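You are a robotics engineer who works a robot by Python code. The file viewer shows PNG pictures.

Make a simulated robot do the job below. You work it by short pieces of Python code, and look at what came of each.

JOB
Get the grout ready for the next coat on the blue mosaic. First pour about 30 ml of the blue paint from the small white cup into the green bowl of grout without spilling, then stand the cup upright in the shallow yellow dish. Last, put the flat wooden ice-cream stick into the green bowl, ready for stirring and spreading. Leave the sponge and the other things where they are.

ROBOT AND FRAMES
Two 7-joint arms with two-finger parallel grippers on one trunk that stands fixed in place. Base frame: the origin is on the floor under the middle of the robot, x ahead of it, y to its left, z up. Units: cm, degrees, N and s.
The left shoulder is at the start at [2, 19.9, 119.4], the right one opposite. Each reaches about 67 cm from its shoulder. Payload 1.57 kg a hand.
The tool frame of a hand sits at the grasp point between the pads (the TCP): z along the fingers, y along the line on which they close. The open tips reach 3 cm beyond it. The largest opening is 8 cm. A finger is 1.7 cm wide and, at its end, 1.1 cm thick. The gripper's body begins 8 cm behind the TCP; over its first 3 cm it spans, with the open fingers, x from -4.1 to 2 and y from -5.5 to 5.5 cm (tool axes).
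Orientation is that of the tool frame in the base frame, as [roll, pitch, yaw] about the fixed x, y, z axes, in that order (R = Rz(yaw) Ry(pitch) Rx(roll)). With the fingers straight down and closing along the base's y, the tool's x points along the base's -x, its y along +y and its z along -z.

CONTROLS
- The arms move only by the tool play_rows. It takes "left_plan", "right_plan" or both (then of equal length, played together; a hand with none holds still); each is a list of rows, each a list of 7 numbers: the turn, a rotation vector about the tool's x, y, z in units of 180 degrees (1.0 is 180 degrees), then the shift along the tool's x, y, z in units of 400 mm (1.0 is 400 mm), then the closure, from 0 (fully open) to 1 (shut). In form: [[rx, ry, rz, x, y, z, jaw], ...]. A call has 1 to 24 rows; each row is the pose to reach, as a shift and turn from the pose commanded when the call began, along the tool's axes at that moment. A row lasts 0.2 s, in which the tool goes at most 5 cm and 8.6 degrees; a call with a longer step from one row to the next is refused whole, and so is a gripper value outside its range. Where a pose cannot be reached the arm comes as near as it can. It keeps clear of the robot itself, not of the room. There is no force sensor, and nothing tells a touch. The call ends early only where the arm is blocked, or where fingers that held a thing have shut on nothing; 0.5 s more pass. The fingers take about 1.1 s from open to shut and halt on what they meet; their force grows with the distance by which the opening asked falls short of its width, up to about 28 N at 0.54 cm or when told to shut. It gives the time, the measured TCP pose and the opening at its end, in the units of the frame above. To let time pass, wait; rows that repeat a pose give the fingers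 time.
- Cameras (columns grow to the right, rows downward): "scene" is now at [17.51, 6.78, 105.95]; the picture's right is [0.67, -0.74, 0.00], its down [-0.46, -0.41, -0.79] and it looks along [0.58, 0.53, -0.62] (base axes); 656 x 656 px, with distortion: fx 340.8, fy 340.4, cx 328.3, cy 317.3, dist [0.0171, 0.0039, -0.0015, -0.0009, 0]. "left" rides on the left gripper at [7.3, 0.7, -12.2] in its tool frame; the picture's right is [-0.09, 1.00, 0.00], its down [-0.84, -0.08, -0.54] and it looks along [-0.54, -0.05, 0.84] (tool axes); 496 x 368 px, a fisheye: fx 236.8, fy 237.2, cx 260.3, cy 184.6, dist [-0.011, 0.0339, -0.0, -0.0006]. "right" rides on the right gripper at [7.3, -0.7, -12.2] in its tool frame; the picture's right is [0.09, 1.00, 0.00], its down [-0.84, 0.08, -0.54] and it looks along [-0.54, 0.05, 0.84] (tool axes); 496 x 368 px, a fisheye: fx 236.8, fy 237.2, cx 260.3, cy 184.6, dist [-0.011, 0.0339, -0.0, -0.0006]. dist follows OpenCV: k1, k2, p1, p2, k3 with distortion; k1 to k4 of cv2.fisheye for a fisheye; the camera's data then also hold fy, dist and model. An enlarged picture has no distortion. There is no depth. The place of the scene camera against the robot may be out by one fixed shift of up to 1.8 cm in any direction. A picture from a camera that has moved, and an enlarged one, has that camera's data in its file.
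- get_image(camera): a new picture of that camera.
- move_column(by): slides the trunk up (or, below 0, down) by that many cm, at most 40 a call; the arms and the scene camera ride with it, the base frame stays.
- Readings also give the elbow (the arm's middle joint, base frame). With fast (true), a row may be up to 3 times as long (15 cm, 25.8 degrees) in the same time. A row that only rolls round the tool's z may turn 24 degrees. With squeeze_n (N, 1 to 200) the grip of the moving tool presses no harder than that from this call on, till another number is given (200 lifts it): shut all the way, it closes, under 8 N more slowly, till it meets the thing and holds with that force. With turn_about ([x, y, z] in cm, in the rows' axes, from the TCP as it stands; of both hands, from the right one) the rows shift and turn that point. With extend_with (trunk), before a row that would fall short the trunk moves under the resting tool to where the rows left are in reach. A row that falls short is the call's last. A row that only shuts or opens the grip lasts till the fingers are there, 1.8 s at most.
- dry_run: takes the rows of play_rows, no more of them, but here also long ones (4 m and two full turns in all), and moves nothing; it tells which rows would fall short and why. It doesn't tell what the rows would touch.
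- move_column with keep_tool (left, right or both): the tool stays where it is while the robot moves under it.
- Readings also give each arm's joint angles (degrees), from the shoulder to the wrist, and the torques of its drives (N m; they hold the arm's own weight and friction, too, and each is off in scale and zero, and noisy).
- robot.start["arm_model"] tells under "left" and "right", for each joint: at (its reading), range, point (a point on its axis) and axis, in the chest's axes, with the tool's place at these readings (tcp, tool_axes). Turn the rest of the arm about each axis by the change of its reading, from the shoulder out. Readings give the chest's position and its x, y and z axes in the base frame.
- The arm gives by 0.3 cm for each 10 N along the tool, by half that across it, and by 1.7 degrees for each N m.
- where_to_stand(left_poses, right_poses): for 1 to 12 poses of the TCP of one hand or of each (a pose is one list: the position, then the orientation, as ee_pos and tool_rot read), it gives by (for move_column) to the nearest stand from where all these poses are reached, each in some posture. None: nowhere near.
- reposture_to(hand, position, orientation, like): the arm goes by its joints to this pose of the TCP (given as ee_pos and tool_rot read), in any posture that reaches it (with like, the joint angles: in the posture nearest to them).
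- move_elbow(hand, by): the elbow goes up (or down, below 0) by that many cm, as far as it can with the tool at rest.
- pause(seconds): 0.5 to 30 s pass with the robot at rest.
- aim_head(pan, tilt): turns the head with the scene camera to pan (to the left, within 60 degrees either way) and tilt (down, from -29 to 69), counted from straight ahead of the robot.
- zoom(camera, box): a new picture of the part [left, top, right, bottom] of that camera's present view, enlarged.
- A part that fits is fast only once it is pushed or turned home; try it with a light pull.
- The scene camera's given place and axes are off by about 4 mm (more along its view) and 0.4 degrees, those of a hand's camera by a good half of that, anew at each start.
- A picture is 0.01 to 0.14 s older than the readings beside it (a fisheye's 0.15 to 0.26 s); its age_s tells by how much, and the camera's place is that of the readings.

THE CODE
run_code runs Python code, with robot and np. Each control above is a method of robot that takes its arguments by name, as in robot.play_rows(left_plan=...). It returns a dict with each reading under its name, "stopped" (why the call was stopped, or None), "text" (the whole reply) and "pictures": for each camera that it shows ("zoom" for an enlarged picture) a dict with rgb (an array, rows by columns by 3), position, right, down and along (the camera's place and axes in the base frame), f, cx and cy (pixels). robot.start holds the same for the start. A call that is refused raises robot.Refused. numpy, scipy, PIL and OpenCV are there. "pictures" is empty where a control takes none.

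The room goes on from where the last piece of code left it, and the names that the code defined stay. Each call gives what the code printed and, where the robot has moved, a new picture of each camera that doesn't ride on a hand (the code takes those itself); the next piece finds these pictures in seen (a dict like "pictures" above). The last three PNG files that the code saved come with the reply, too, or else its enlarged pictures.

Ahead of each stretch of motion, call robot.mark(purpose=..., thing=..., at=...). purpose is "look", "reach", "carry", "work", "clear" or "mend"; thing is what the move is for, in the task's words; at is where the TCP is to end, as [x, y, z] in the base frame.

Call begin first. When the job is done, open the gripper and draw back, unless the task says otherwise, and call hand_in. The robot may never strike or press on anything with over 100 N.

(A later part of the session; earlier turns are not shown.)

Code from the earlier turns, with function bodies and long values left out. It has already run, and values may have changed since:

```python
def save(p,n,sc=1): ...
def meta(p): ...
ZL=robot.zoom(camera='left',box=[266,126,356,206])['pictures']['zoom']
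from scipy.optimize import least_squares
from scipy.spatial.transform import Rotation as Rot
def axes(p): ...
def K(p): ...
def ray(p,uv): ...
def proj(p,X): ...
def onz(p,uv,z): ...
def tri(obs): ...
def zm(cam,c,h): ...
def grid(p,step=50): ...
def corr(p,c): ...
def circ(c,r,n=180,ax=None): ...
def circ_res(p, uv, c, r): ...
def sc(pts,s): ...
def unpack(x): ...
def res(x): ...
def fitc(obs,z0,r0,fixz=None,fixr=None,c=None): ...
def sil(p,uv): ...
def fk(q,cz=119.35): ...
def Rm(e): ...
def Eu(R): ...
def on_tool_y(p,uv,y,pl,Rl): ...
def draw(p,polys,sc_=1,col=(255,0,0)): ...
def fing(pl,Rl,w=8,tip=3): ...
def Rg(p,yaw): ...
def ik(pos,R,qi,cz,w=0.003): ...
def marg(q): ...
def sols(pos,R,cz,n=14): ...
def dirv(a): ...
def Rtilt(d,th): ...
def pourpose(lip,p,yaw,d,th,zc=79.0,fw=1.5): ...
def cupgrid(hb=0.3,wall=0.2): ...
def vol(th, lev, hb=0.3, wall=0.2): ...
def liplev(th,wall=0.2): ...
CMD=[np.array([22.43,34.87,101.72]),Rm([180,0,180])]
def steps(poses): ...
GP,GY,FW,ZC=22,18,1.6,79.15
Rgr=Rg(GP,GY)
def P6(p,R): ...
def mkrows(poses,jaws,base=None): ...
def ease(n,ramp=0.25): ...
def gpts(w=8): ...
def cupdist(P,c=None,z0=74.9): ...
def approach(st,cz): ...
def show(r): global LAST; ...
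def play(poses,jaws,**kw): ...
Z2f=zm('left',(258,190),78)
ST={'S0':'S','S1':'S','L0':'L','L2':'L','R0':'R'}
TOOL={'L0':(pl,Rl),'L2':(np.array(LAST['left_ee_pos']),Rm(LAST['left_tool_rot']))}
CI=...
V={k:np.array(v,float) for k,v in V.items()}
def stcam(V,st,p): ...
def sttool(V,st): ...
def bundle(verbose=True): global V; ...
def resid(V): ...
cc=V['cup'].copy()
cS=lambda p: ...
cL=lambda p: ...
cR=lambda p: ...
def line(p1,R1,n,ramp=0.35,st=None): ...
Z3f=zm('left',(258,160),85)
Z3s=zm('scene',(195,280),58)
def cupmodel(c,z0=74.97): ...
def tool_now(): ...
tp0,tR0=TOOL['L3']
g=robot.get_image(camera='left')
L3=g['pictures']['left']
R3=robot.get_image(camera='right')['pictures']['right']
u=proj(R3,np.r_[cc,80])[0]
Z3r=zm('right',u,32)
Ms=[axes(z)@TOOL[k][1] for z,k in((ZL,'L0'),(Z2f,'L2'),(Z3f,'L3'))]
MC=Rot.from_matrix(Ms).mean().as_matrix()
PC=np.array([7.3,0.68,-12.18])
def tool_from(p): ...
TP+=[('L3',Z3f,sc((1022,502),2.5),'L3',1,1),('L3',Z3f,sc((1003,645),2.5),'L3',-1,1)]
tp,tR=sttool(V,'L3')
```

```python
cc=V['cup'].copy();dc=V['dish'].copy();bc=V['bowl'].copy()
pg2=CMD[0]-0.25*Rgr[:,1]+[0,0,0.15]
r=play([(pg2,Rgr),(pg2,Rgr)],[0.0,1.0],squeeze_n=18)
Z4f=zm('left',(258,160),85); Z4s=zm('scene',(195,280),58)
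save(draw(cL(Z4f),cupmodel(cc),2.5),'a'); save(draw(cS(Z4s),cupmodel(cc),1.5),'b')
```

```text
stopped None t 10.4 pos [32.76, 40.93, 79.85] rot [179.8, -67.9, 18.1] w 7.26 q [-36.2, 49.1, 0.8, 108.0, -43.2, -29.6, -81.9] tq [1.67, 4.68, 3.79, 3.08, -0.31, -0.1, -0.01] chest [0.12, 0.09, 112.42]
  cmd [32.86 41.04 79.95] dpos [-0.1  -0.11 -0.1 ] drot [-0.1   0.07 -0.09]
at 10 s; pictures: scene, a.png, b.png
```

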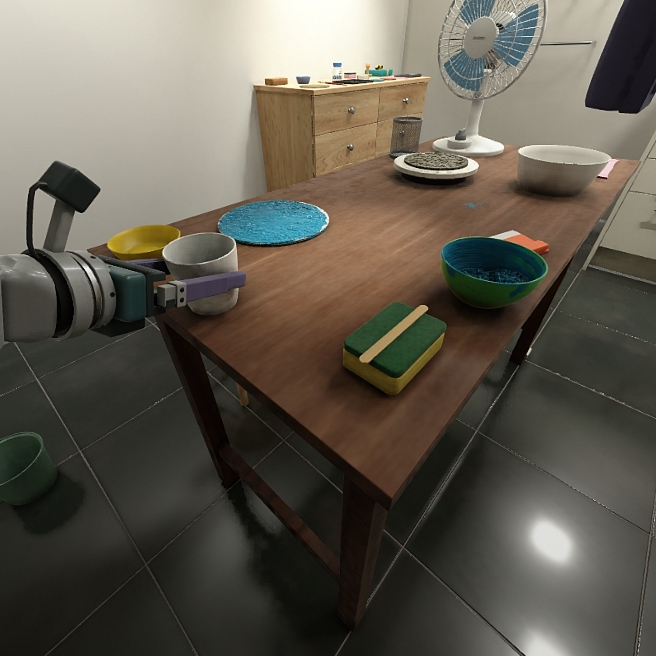

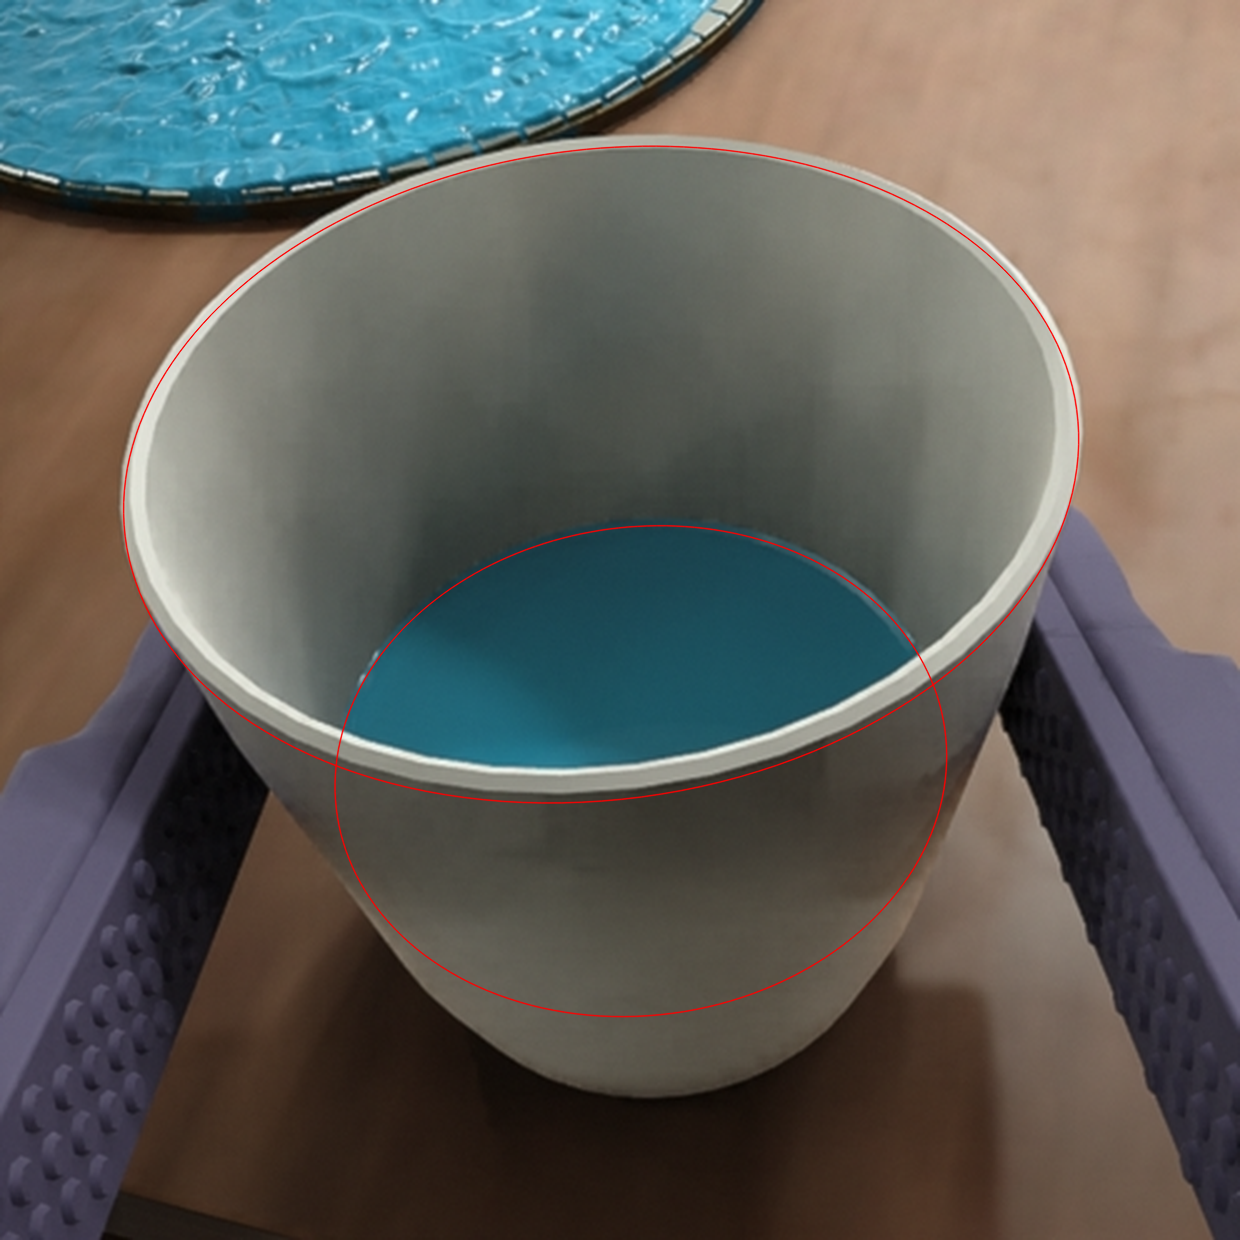

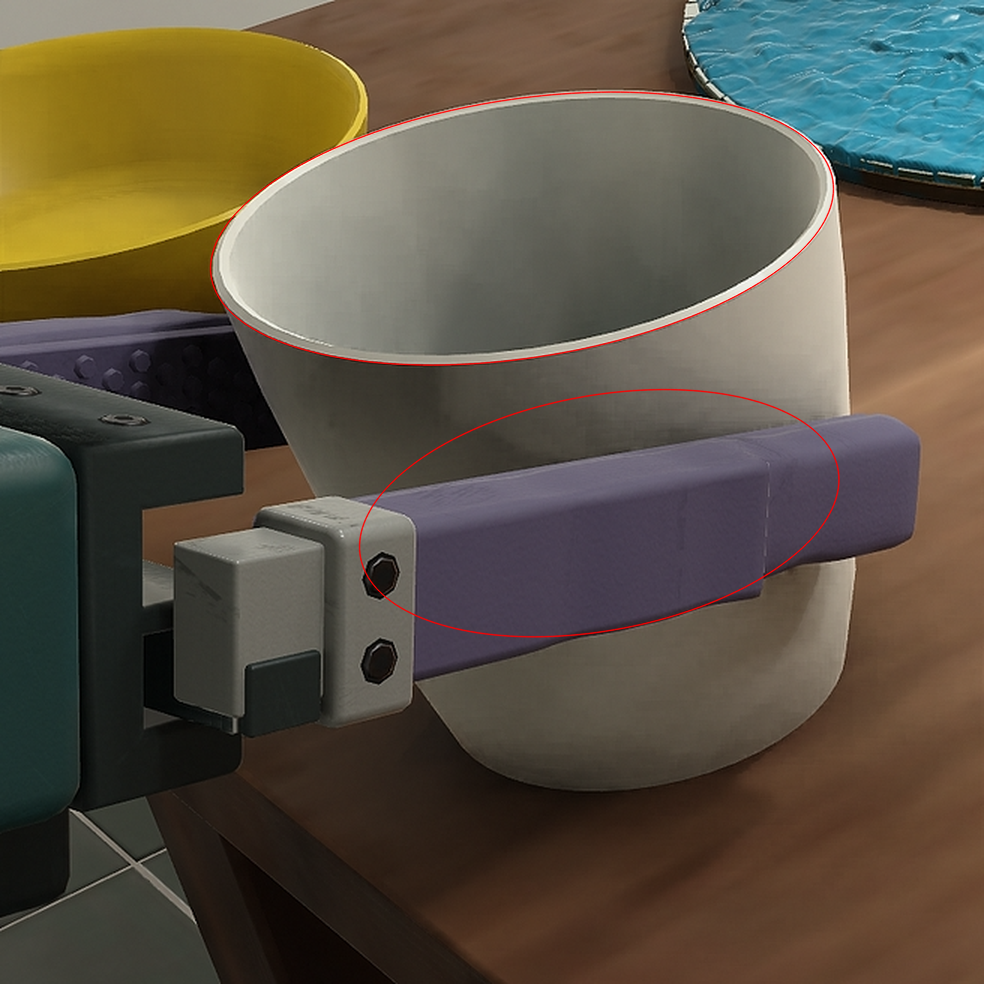

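```python
from scipy.interpolate import CubicSpline, PchipInterpolator
tpg=np.array([32.8,40.92,79.83]); GRCMD=CMD[0].copy()
Rcw=Rot.from_euler('z',GY,degrees=True).as_matrix()   # cup frame: x along heading, z up
CT=[Rgr.T@(np.array([34.3,41.39,74.97])-tpg),Rgr.T@Rcw]
print(CT[0])
def cup_pts():
    return np.vstack([circ([0,0,h],np.interp(h,[0,1.3,7.55],[2.9,3.27,4.06]),48) for h in np.linspace(0,7.55,16)])
def cup_world(p,R): return p+R@CT[0],R@CT[1]
def tool_for_cup(c,Rc): R=Rc@CT[1].T; return c-R@CT[0],R
def pp(lip,yaw,d,th):
    T=Rtilt(d,th); Rc=T@Rot.from_euler('z',yaw,degrees=True).as_matrix()
    return tool_for_cup(np.array(lip)-T@(3.95*dirv(d)+[0,0,7.55]),Rc)
def bowldist(P):
    r=np.linalg.norm(P[:,:2]-bc,axis=1); h=P[:,2]-80.77
    return np.where(h>0,np.hypot(r-5.7,h)-0.1,abs(np.hypot(r,h)-5.75)-0.2)
def clear(p,R):
    c,Rc=cup_world(p,R); P=np.vstack([gpts(7.3)@R.T+p,cup_pts()@Rc.T+c]); return bowldist(P).min().round(2),P[:,2].min().round(1)
PY,PD=-12,-100
def lipat(th): return np.r_[bc,np.interp(th,[0,20,35,45,52,60,66],[90.2,88.3,86.7,85.7,85.1,84.7,84.5])]-np.interp(th,[0,45,52,66],[5,1.1,0.7,0.7])*dirv(PD)
for th in (0,10,20,30,40,45,50,55,60,63,66):
    p,R=pp(lipat(th),PY,PD,th); print(th,p,clear(p,R))
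def bez(P,a):
    P=[np.array(x,float) for x in P]
    while len(P)>1: P=[x+(y-x)*a for x,y in zip(P,P[1:])]
    return P[0]
p45,R45=pp(lipat(45),PY,PD,45)
def sm(x): x=np.clip(x,0,1); return x*x*(3-2*x)
car=[]
for a in ease(24,0.3):
    p=bez([CMD[0],CMD[0]+[0,0,9],[48,32,88.5],p45+[-1.5,3,0.3],p45],a)
    Rc=Rtilt(PD,45*np.clip((a-0.55)/0.45,0,1)**1.7)@Rot.from_euler('z',GY+(PY-GY)*sm((a-0.08)/0.8),degrees=True).as_matrix()
    car.append((p,Rc@CT[1].T))
print(steps(car).T); print([clear(p,R)[0].item() for p,R in car])
print(robot.dry_run(left_plan=mkrows(car,1))['text'])
print(robot.dry_run(left_plan=mkrows(car[1::2]+[pp(lipat(th),PY,PD,th) for th in (55,66,45,20,0)],1))['text'])
```

```text
[-3.92  0.02  3.28]
0 [57.5  25.68 87.51] (np.float64(1.81), np.float64(82.6))
10 [57.42 25.23 87.3 ] (np.float64(1.35), np.float64(82.0))
20 [57.32 24.64 87.15] (np.float64(1.29), np.float64(81.6))
30 [57.19 23.92 86.91] (np.float64(1.2), np.float64(81.2))
40 [57.04 23.05 86.72] (np.float64(1.0), np.float64(81.1))
45 [56.95 22.56 86.64] (np.float64(0.92), np.float64(81.1))
50 [56.88 22.18 86.62] (np.float64(0.98), np.float64(81.2))
55 [56.84 21.93 86.7 ] (np.float64(1.19), np.float64(81.5))
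60 [56.81 21.76 86.84] (np.float64(1.3), np.float64(81.7))
63 [56.79 21.65 86.96] (np.float64(1.28), np.float64(81.8))
66 [56.77 21.52 87.08] (np.float64(1.26), np.float64(81.9))
[[0.15 0.43 0.69 0.93 1.17 1.46 1.83 2.19 2.37 2.49 2.55 2.55 2.5  2.39 2.24 2.04 1.81 1.42 1.04 0.73 0.5  0.32 0.18 0.06]
 [0.   0.   0.   0.   0.08 0.56 1.27 2.06 2.6  3.   3.24 3.34 3.29 3.58 4.45 5.37 6.28 6.5  6.14 5.46 4.51 3.36 2.07 0.69]]
[23.17, 23.13, 23.16, 22.9, 22.4, 21.56, 20.27, 18.51, 16.5, 14.37, 12.2, 10.09, 8.13, 6.18, 4.43, 3.01, 1.99, 1.36, 1.04, 0.94, 0.9, 0.89, 0.91, 0.92]
every row is in reach
every row is in reach
at 10 s; pictures: scene
```

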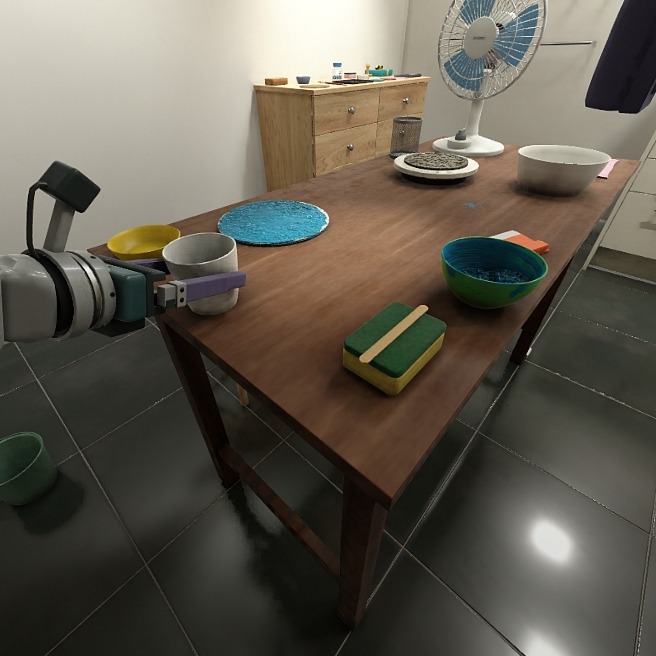

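```python
def lipat(th): return np.r_[bc,np.interp(th,[0,20,35,45,52,60,66],[90.6,88.8,87.2,86.1,85.4,84.8,84.6])]-np.interp(th,[0,45,52,66],[5,1.1,0.7,0.7])*dirv(PD)
TH0=28; pe,Re=pp(lipat(TH0),PY,PD,TH0)
car=[]
for a in ease(22,0.35):
    p=bez([CMD[0],CMD[0]+[0,0,9],[46,33,88.5],pe+[-2.5,3,0.4],pe],a)
    Rc=Rtilt(PD,TH0*np.clip((a-0.6)/0.4,0,1)**1.7)@Rot.from_euler('z',GY+(PY-GY)*sm((a-0.08)/0.85),degrees=True).as_matrix()
    car.append((p,Rc@CT[1].T))
t=robot.dry_run(left_plan=mkrows(car,1))['text']; print(t,steps(car).max(0),min(clear(p,R)[0] for p,R in car))
assert t.startswith('every')
robot.mark(purpose='carry',thing='small white cup to the green bowl',at=[float(v) for v in pe])
r=play(car,1)
L5=robot.get_image(camera='left')['pictures']['left']; R5=robot.get_image(camera='right')['pictures']['right']
Z5f=zm('left',(258,160),85)
save(L5,'a',2); save(R5,'b',2); save(Z5f,'c',2.5)
```

```text
every row is in reach [2.86 4.69] 1.58
stopped None t 15.3 pos [57.25, 24.04, 87.48] rot [-126.1, -54.3, -60.4] w 7.27 q [45.7, 38.0, -58.4, 74.0, -5.7, -29.3, -140.0] tq [10.22, 1.85, 5.04, 2.78, -0.47, 0.39, 0.05] chest [0.11, 0.08, 112.42]
  cmd [57.22 24.07 87.46] dpos [ 0.03 -0.03  0.02] drot [ 0.12 -0.13 -0.11]
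at 17 s; pictures: scene, a.png, b.png, c.png
```

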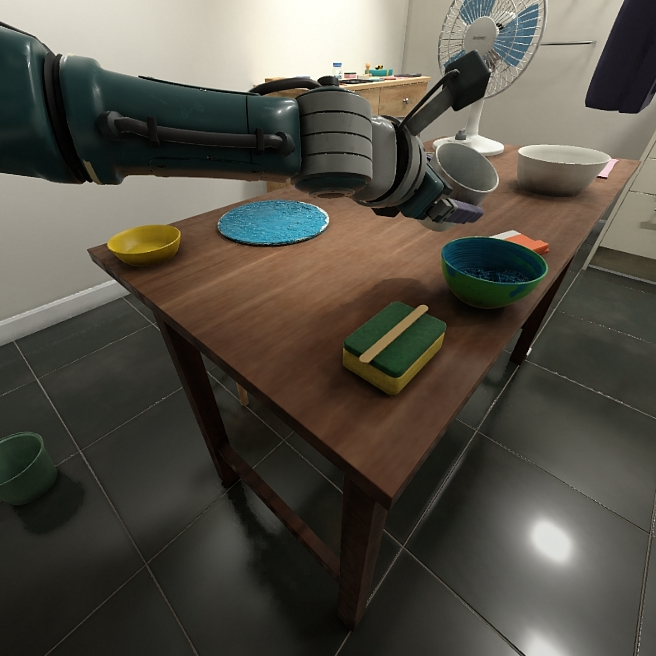

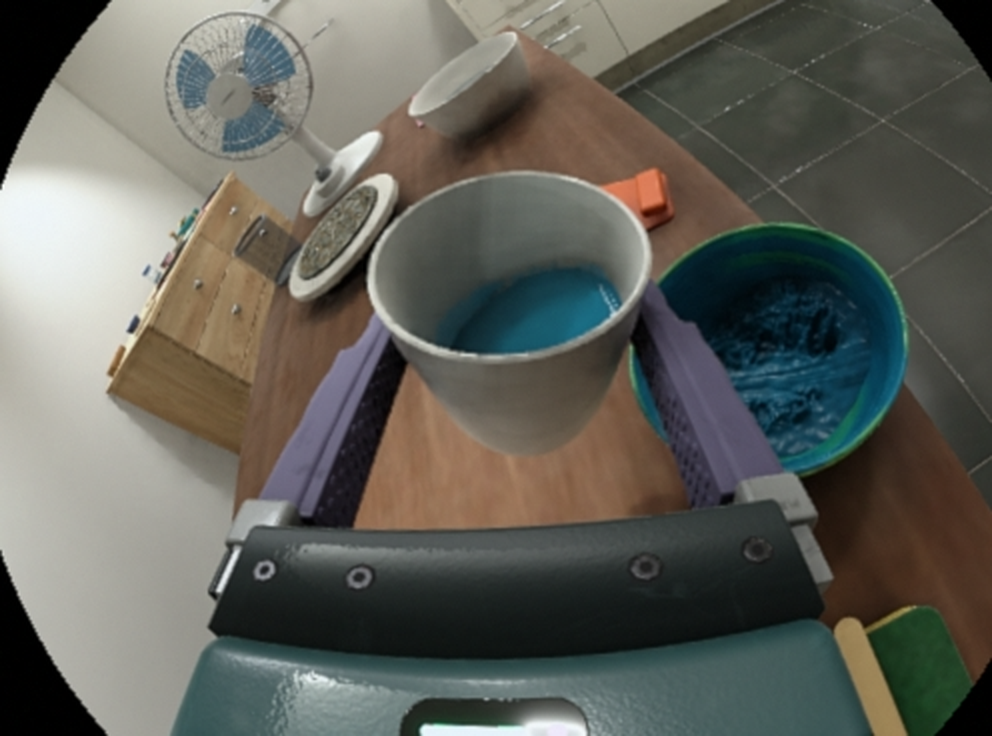

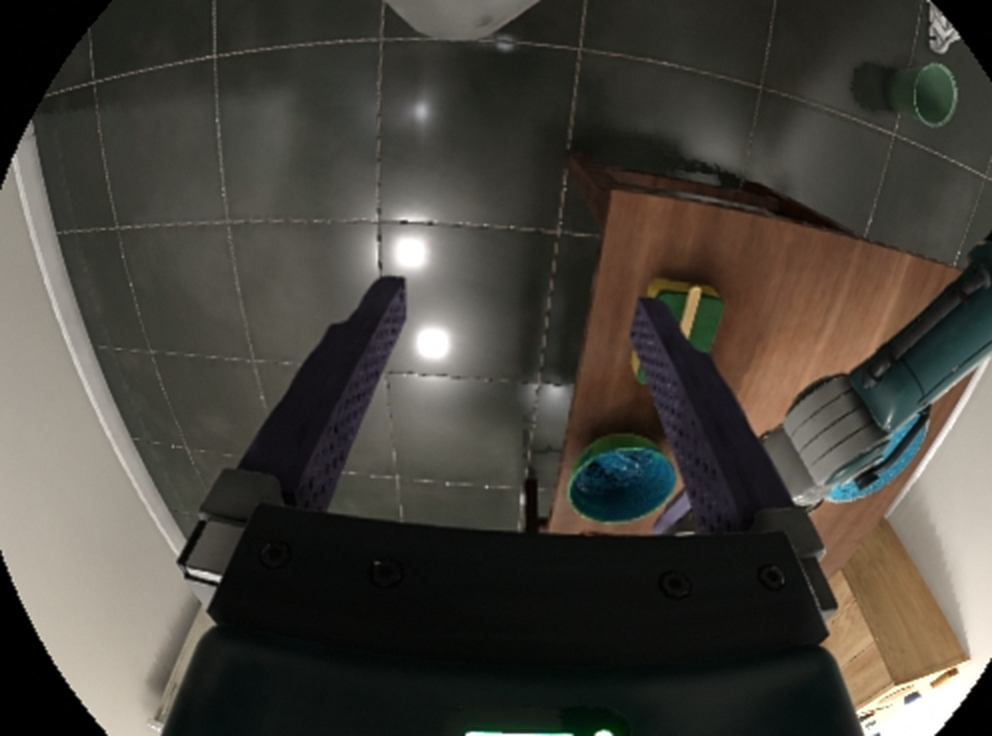

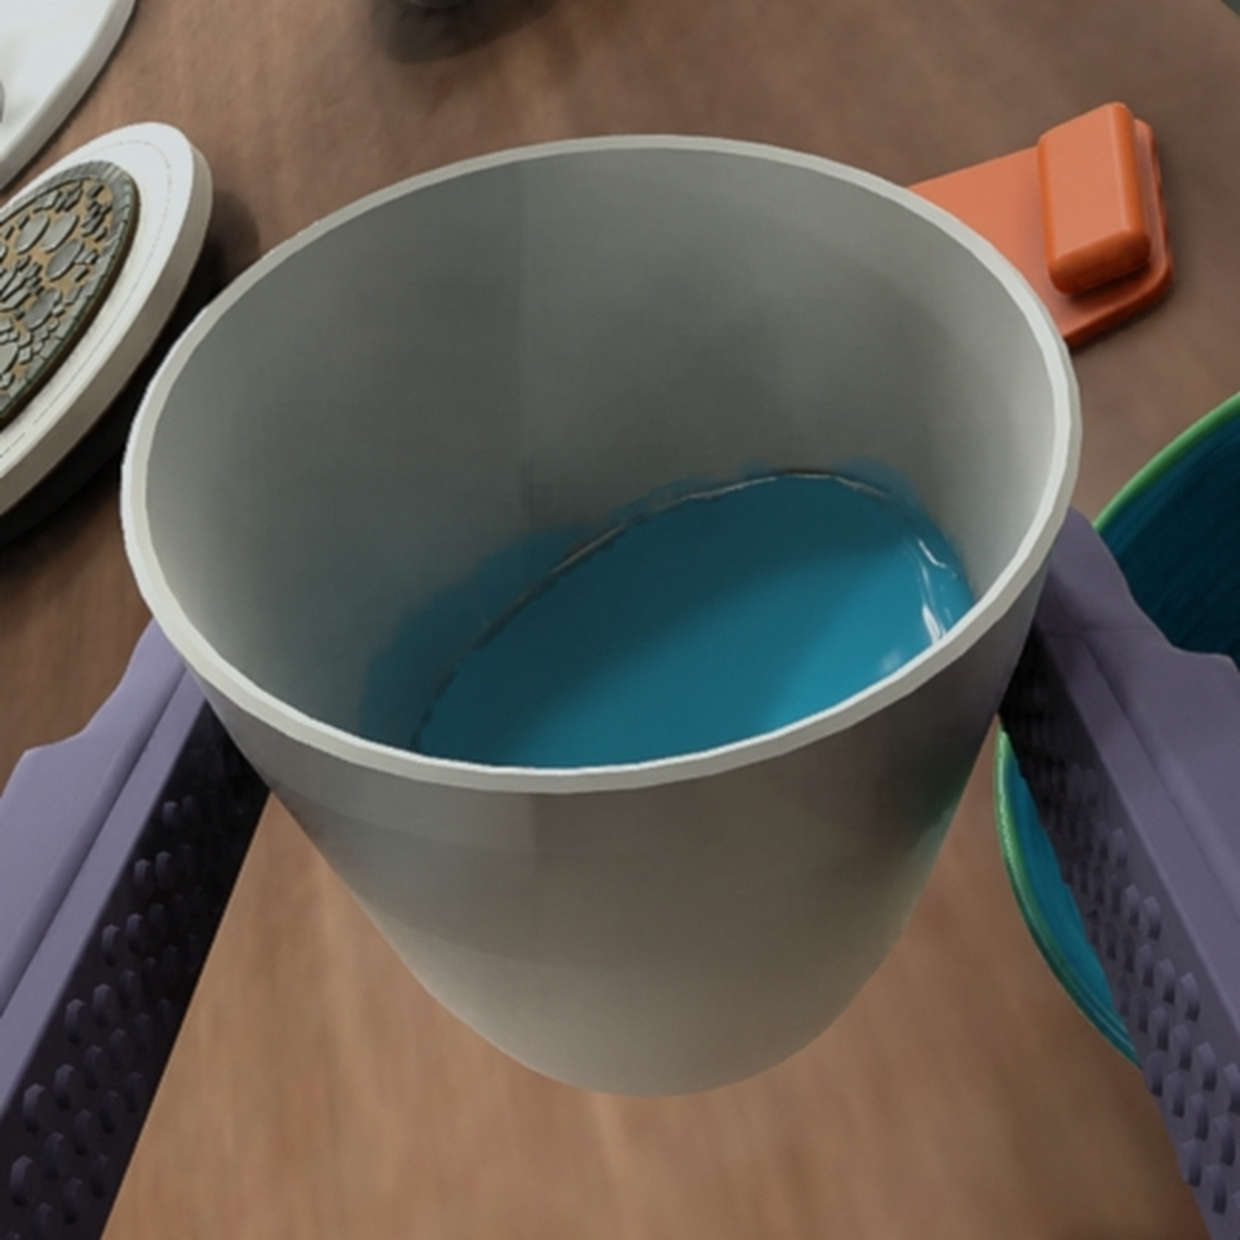

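```python
def toolcam(p):
    q=dict(p); q['position']=PC.copy(); q['right'],q['down'],q['along']=MC; return corr(q,V['L'])
def incup(p,ct=None):
    ct=CT if ct is None else ct
    q=toolcam(p); q['position']=(q['position']-ct[0])@ct[1]
    for k in('right','down','along'): q[k]=q[k]@ct[1]
    return q
o_rim=sc([(121,495),(655,134),(1081,420),(550,793),(300,231),(910,188),(300,740),(900,701)],2.5)
o_in=sc([(146,490),(655,149),(1054,420),(550,768),(300,716),(900,668)],2.5)
o_bot=sc([(550,1079),(650,1098),(750,1074)],2.5)
o_liq=sc([(342,733),(400,622),(500,553),(660,519),(800,545),(917,645)],2.5)
def ctx(x): return [CT[0]+x[:3],CT[1]@Rot.from_rotvec(np.radians([x[3],x[4],0])).as_matrix()]
def f(x):
    q=incup(Z4f,ctx(x))
    return np.r_[circ_res(q,o_rim,np.array([0,0,7.53]),4.01),circ_res(q,o_in,np.array([0,0,7.53]),3.80),circ_res(q,o_bot,np.array([0,0,0.02]),2.91),circ_res(q,o_liq,np.array([0,0,x[5]]),x[6]),(x[5]-3.01)/0.03]
s_=least_squares(f,[0,0,0,0,0,3,3.3],loss='soft_l1'); print(s_.x,s_.fun.round(1)); CTV=ctx(s_.x)
def rin(h): return np.interp(h,[0,1.3,3.0,7.55],[2.72,3.09,3.305,3.84])
def onwall(q,uv):
    out=[]
    for d in ray(q,uv):
        t=np.linspace(30,5,25001); P=q['position']+t[:,None]*d
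        ins=(np.hypot(P[:,0],P[:,1])<rin(P[:,2]))&(P[:,2]>0.3)
        out.append(P[np.argmax(ins)])
    return np.array(out)
def cupgrid(hb=0.3,wall=0.2):
    hs=np.arange(hb+0.025,7.55,0.05); return hs,rin(hs)
def liplev(th): t=np.radians(th); return 7.55*np.cos(t)-3.84*np.sin(t)
def level(p,uv):
    P=onwall(incup(p,CTV),uv); n=(tool_from(p)[1]@CTV[1]).T@[0,0,1]; th=np.degrees(np.arccos(n[2])); l=P@n
    print('tilt',th.round(2),'levels',l,'lip',liplev(th).round(2),'vol',vol(th,np.median(l)).round(1))
    c=P.mean(0); n2=np.linalg.svd(P-c)[2][2]; n2*=np.sign(n2[2]); th2=np.degrees(np.arccos(n2[2])); print('  free plane',n,n2,th2.round(2),vol(th2,c@n2).round(1))
    return P
level(Z4f,o_liq)
level(Z5f,sc([(413,745),(445,678),(510,612),(600,543),(700,497),(800,473),(880,492),(945,545),(972,598)],2.5))
for th in range(48,66): print(th,round(vol(th,liplev(th)),1),end='; ')
Z5b=zm('left',(385,175),80); Z5s=zm('scene',(480,225),90)
bm=[circ(np.r_[bc,80.77],5.81)]
c,Rc=cup_world(*CMD)
save(draw(cL(Z5b),bm,2),'a'); save(draw(cS(Z5s),bm+[circ([0,0,7.55],4.01)@Rc.T+c],1.5),'b')
print(robot.dry_run(left_plan=mkrows([pp(lipat(th),PY,PD,th) for th in range(32,70,3)],1))['text'])
```

```text
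[ 0.01 -0.03  0.    0.11 -0.13  3.01  3.3 ] [-0.1  0.4 -0.3 -0.2  0.1  1.2 -0.7  1.5 -0.1 -1.2 -0.4 -0.6  2.2 -0.1  0.6  0.6 -2.2 -0.6  0.9 -0.3 -0.9  0.7  0.2 -0. ]
tilt 0.13 levels [2.97 3.03 3.   2.99 3.02 3.  ] lip 7.54 vol 81.9
  free plane [0. 0. 1.] [-0.  0.  1.] 0.23 81.9
tilt 28.24 levels [2.63 2.71 2.55 2.51 2.48 2.54 2.47 2.4  2.4 ] lip 4.83 vol 78.8
  free plane [-0.01  0.47  0.88] [-0.01  0.44  0.9 ] 26.39 79.7
48 101.0; 49 96.5; 50 92.0; 51 87.5; 52 83.1; 53 78.8; 54 74.6; 55 70.5; 56 66.5; 57 62.6; 58 58.8; 59 55.0; 60 51.5; 61 48.0; 62 44.6; 63 41.3; 64 38.1; 65 35.0; every row is in reach
at 23 s; pictures: scene, a.png, b.png
```

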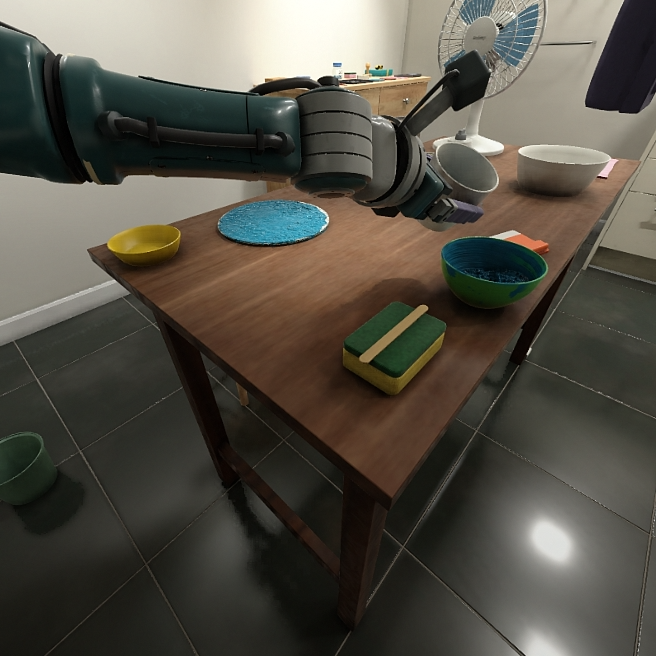

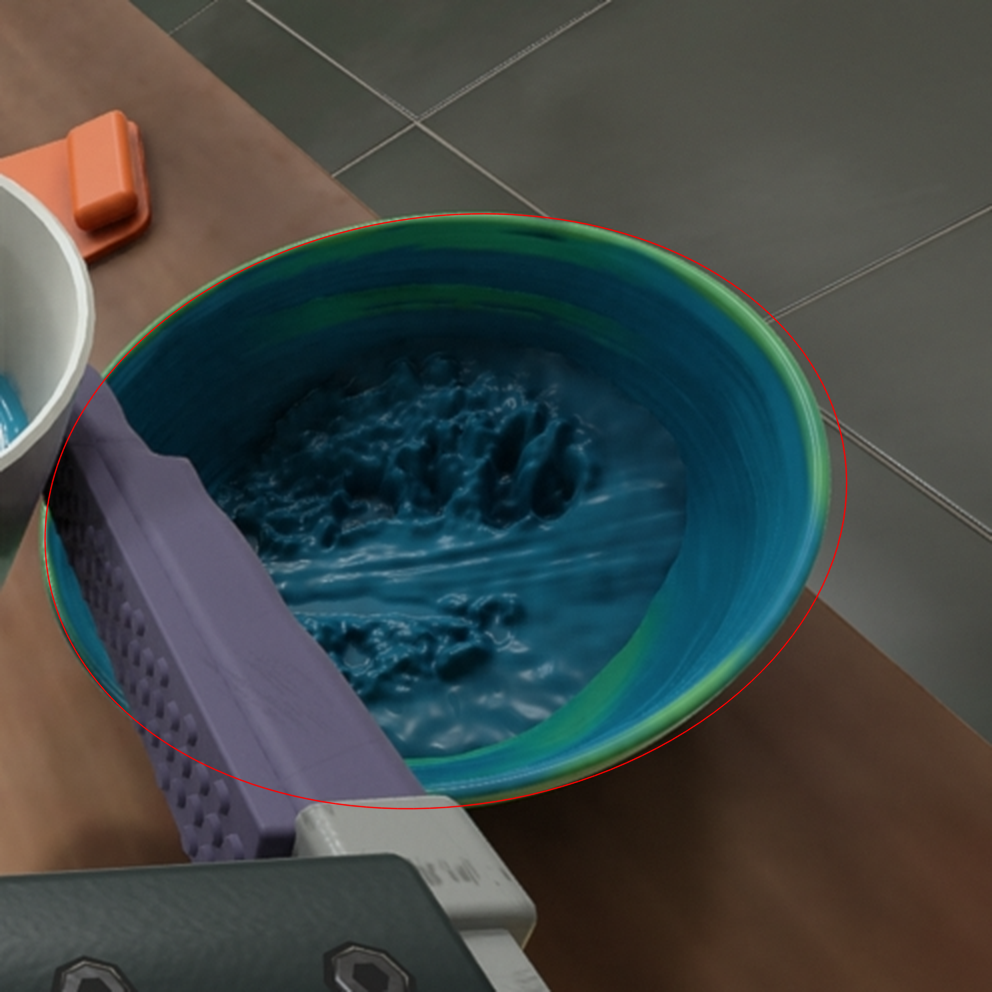

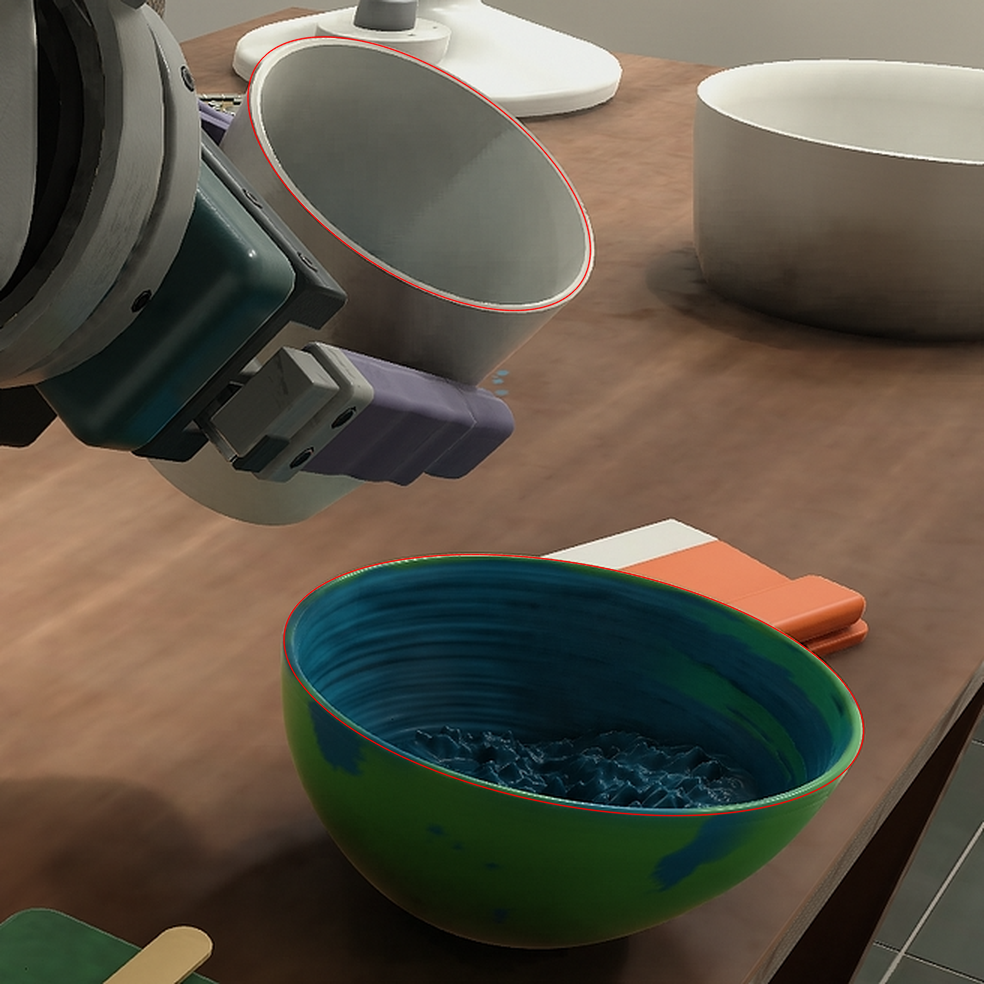

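```python
ths=PchipInterpolator([0,1,2,4,7,9,11,14,22],[28,28.8,31,38,47,50.3,52,53.7,57.5])(np.arange(1,23))
pr=[pp(lipat(t),PY,PD,t) for t in ths]
robot.mark(purpose='work',thing='pour blue paint into the green bowl',at=[float(v) for v in pp(lipat(61),PY,PD,61)[0]])
r=play(pr,1)
Z6s=zm('scene',(480,225),90); Z6f=zm('left',(258,160),85)
save(Z6s,'a',1.5); save(Z6f,'b',2.5)
```

```text
stopped None t 28.6 pos [56.83, 21.95, 86.89] rot [-105.2, -29.4, -74.7] w 7.27 q [43.3, 29.8, -61.4, 71.9, -30.0, -42.2, -148.3] tq [10.07, 1.35, 4.05, 2.91, -0.71, -0.15, 0.01] chest [-0.06, -0.06, 112.44]
  cmd [56.83 21.85 86.93] dpos [ 0.    0.1  -0.04] drot [-0.24 -0.04 -0.1 ]
at 30 s; pictures: scene, a.png, b.png
```

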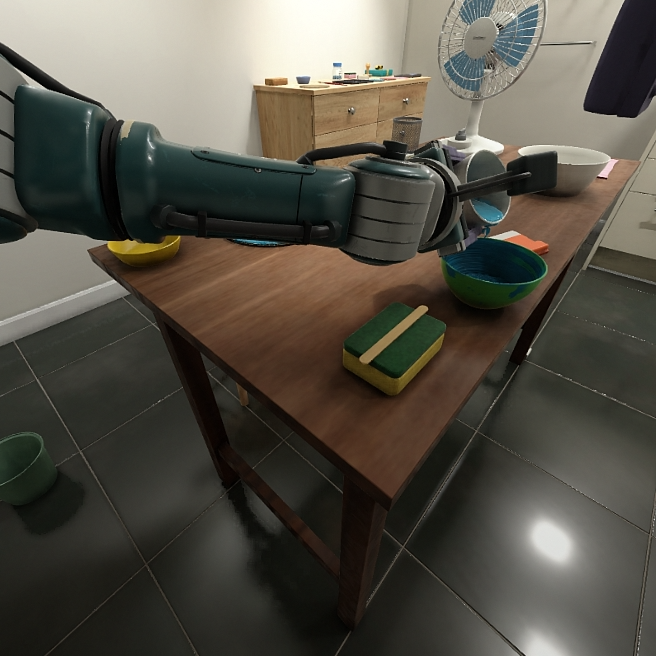

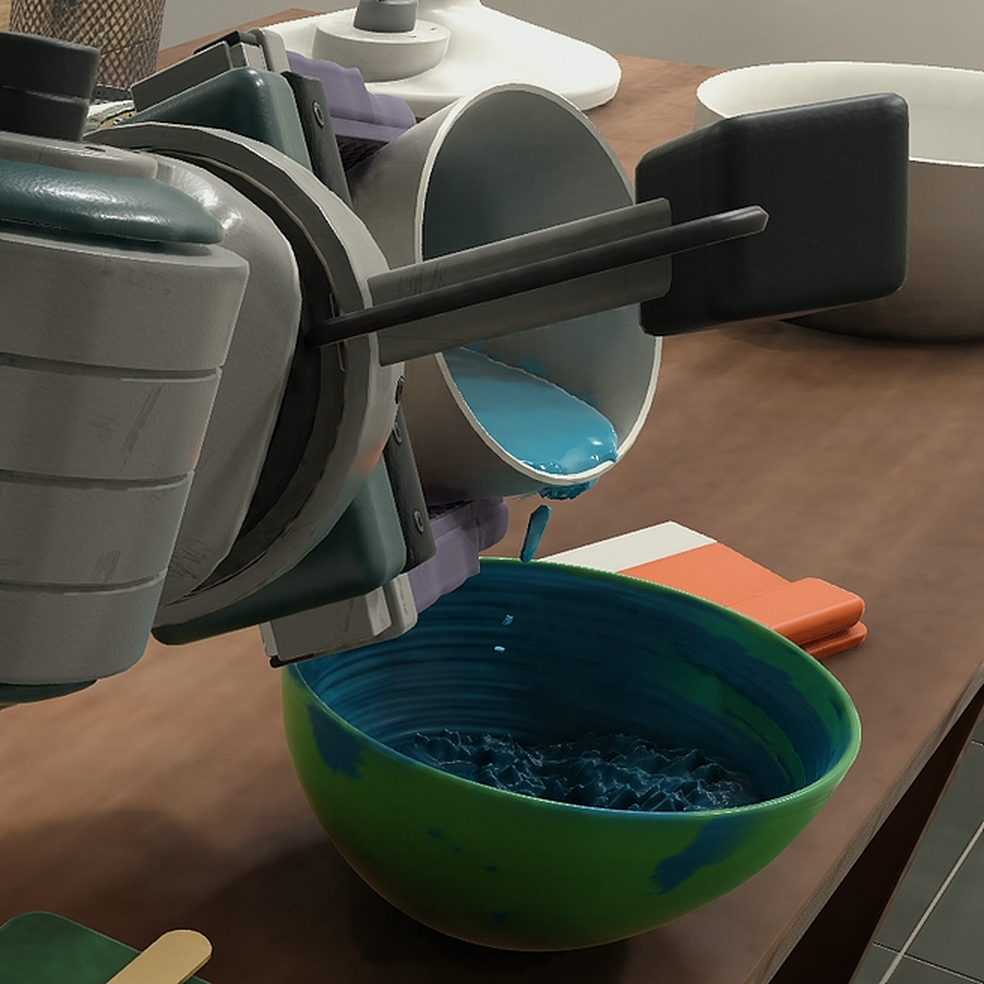

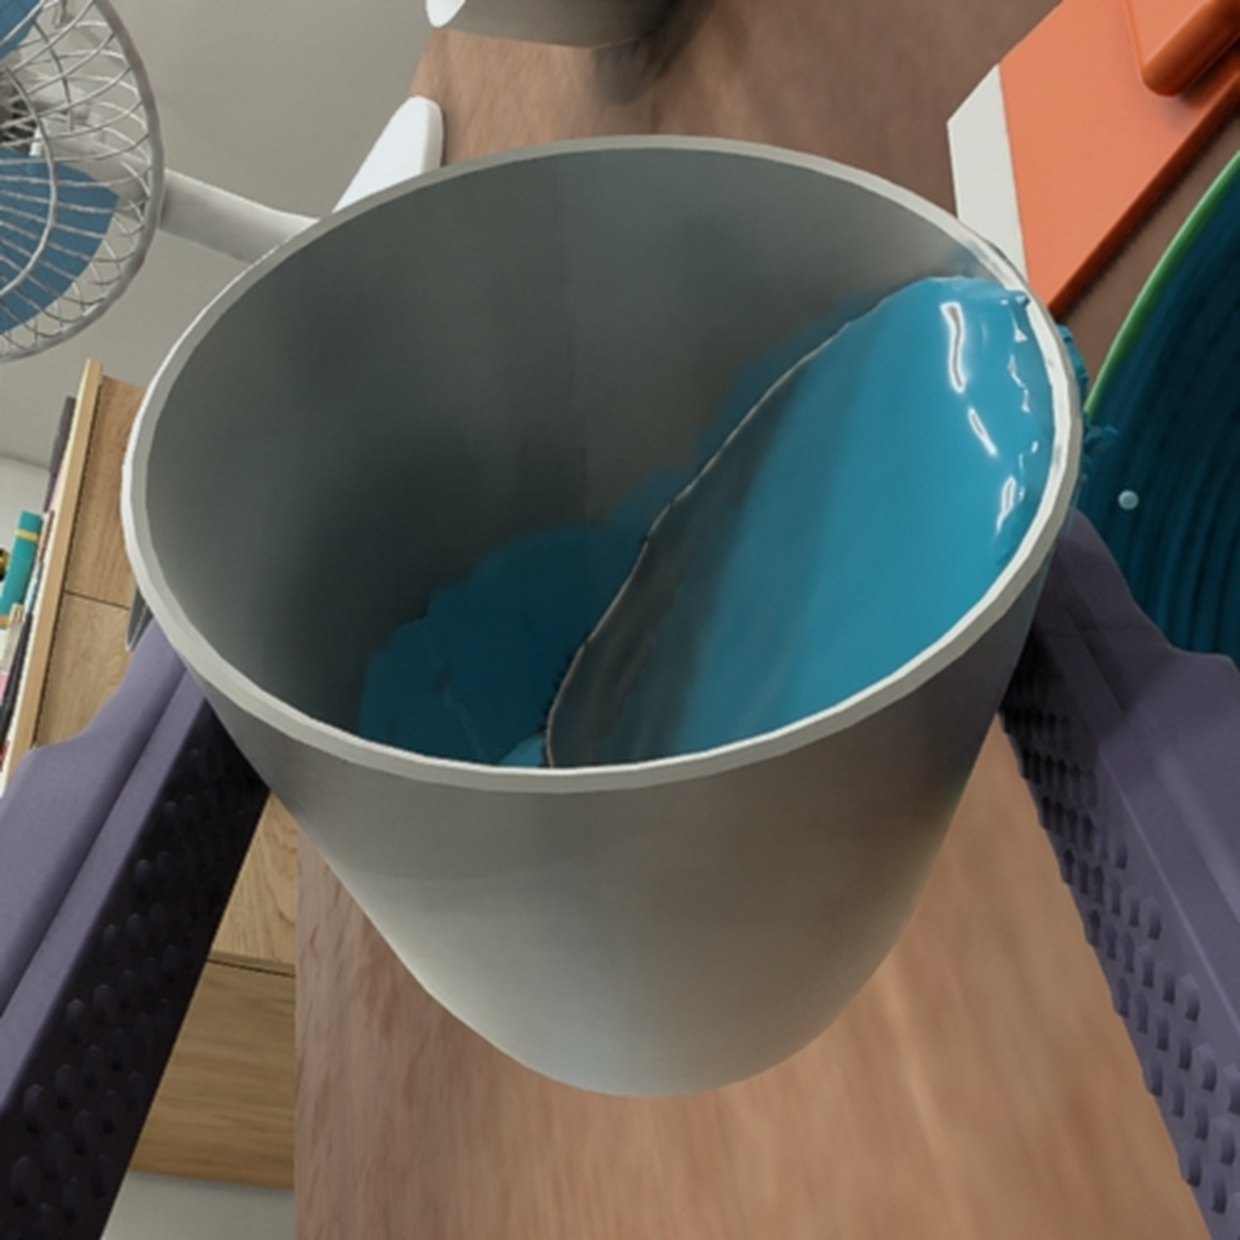

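```python
Z7f=zm('left',(258,160),85); Z7s=zm('scene',(480,225),90); L7=robot.get_image(camera='left')['pictures']['left']
level(Z6f,sc([(549,740),(562,680),(600,620),(645,545),(700,472),(760,402),(830,340),(900,293),(960,279)],2.5))
save(Z7s,'a',1.5); save(Z7f,'b',2.5); save(L7,'c',2.5)
```

```text
tilt 57.38 levels [1.21 1.26 1.15 1.17 1.15 1.14 1.09 1.06 0.98] lip 0.83 vol 76.1
  free plane [-0.03  0.84  0.54] [-0.06  0.83  0.56] 56.12 71.5
at 35 s; pictures: a.png, b.png, c.png
```

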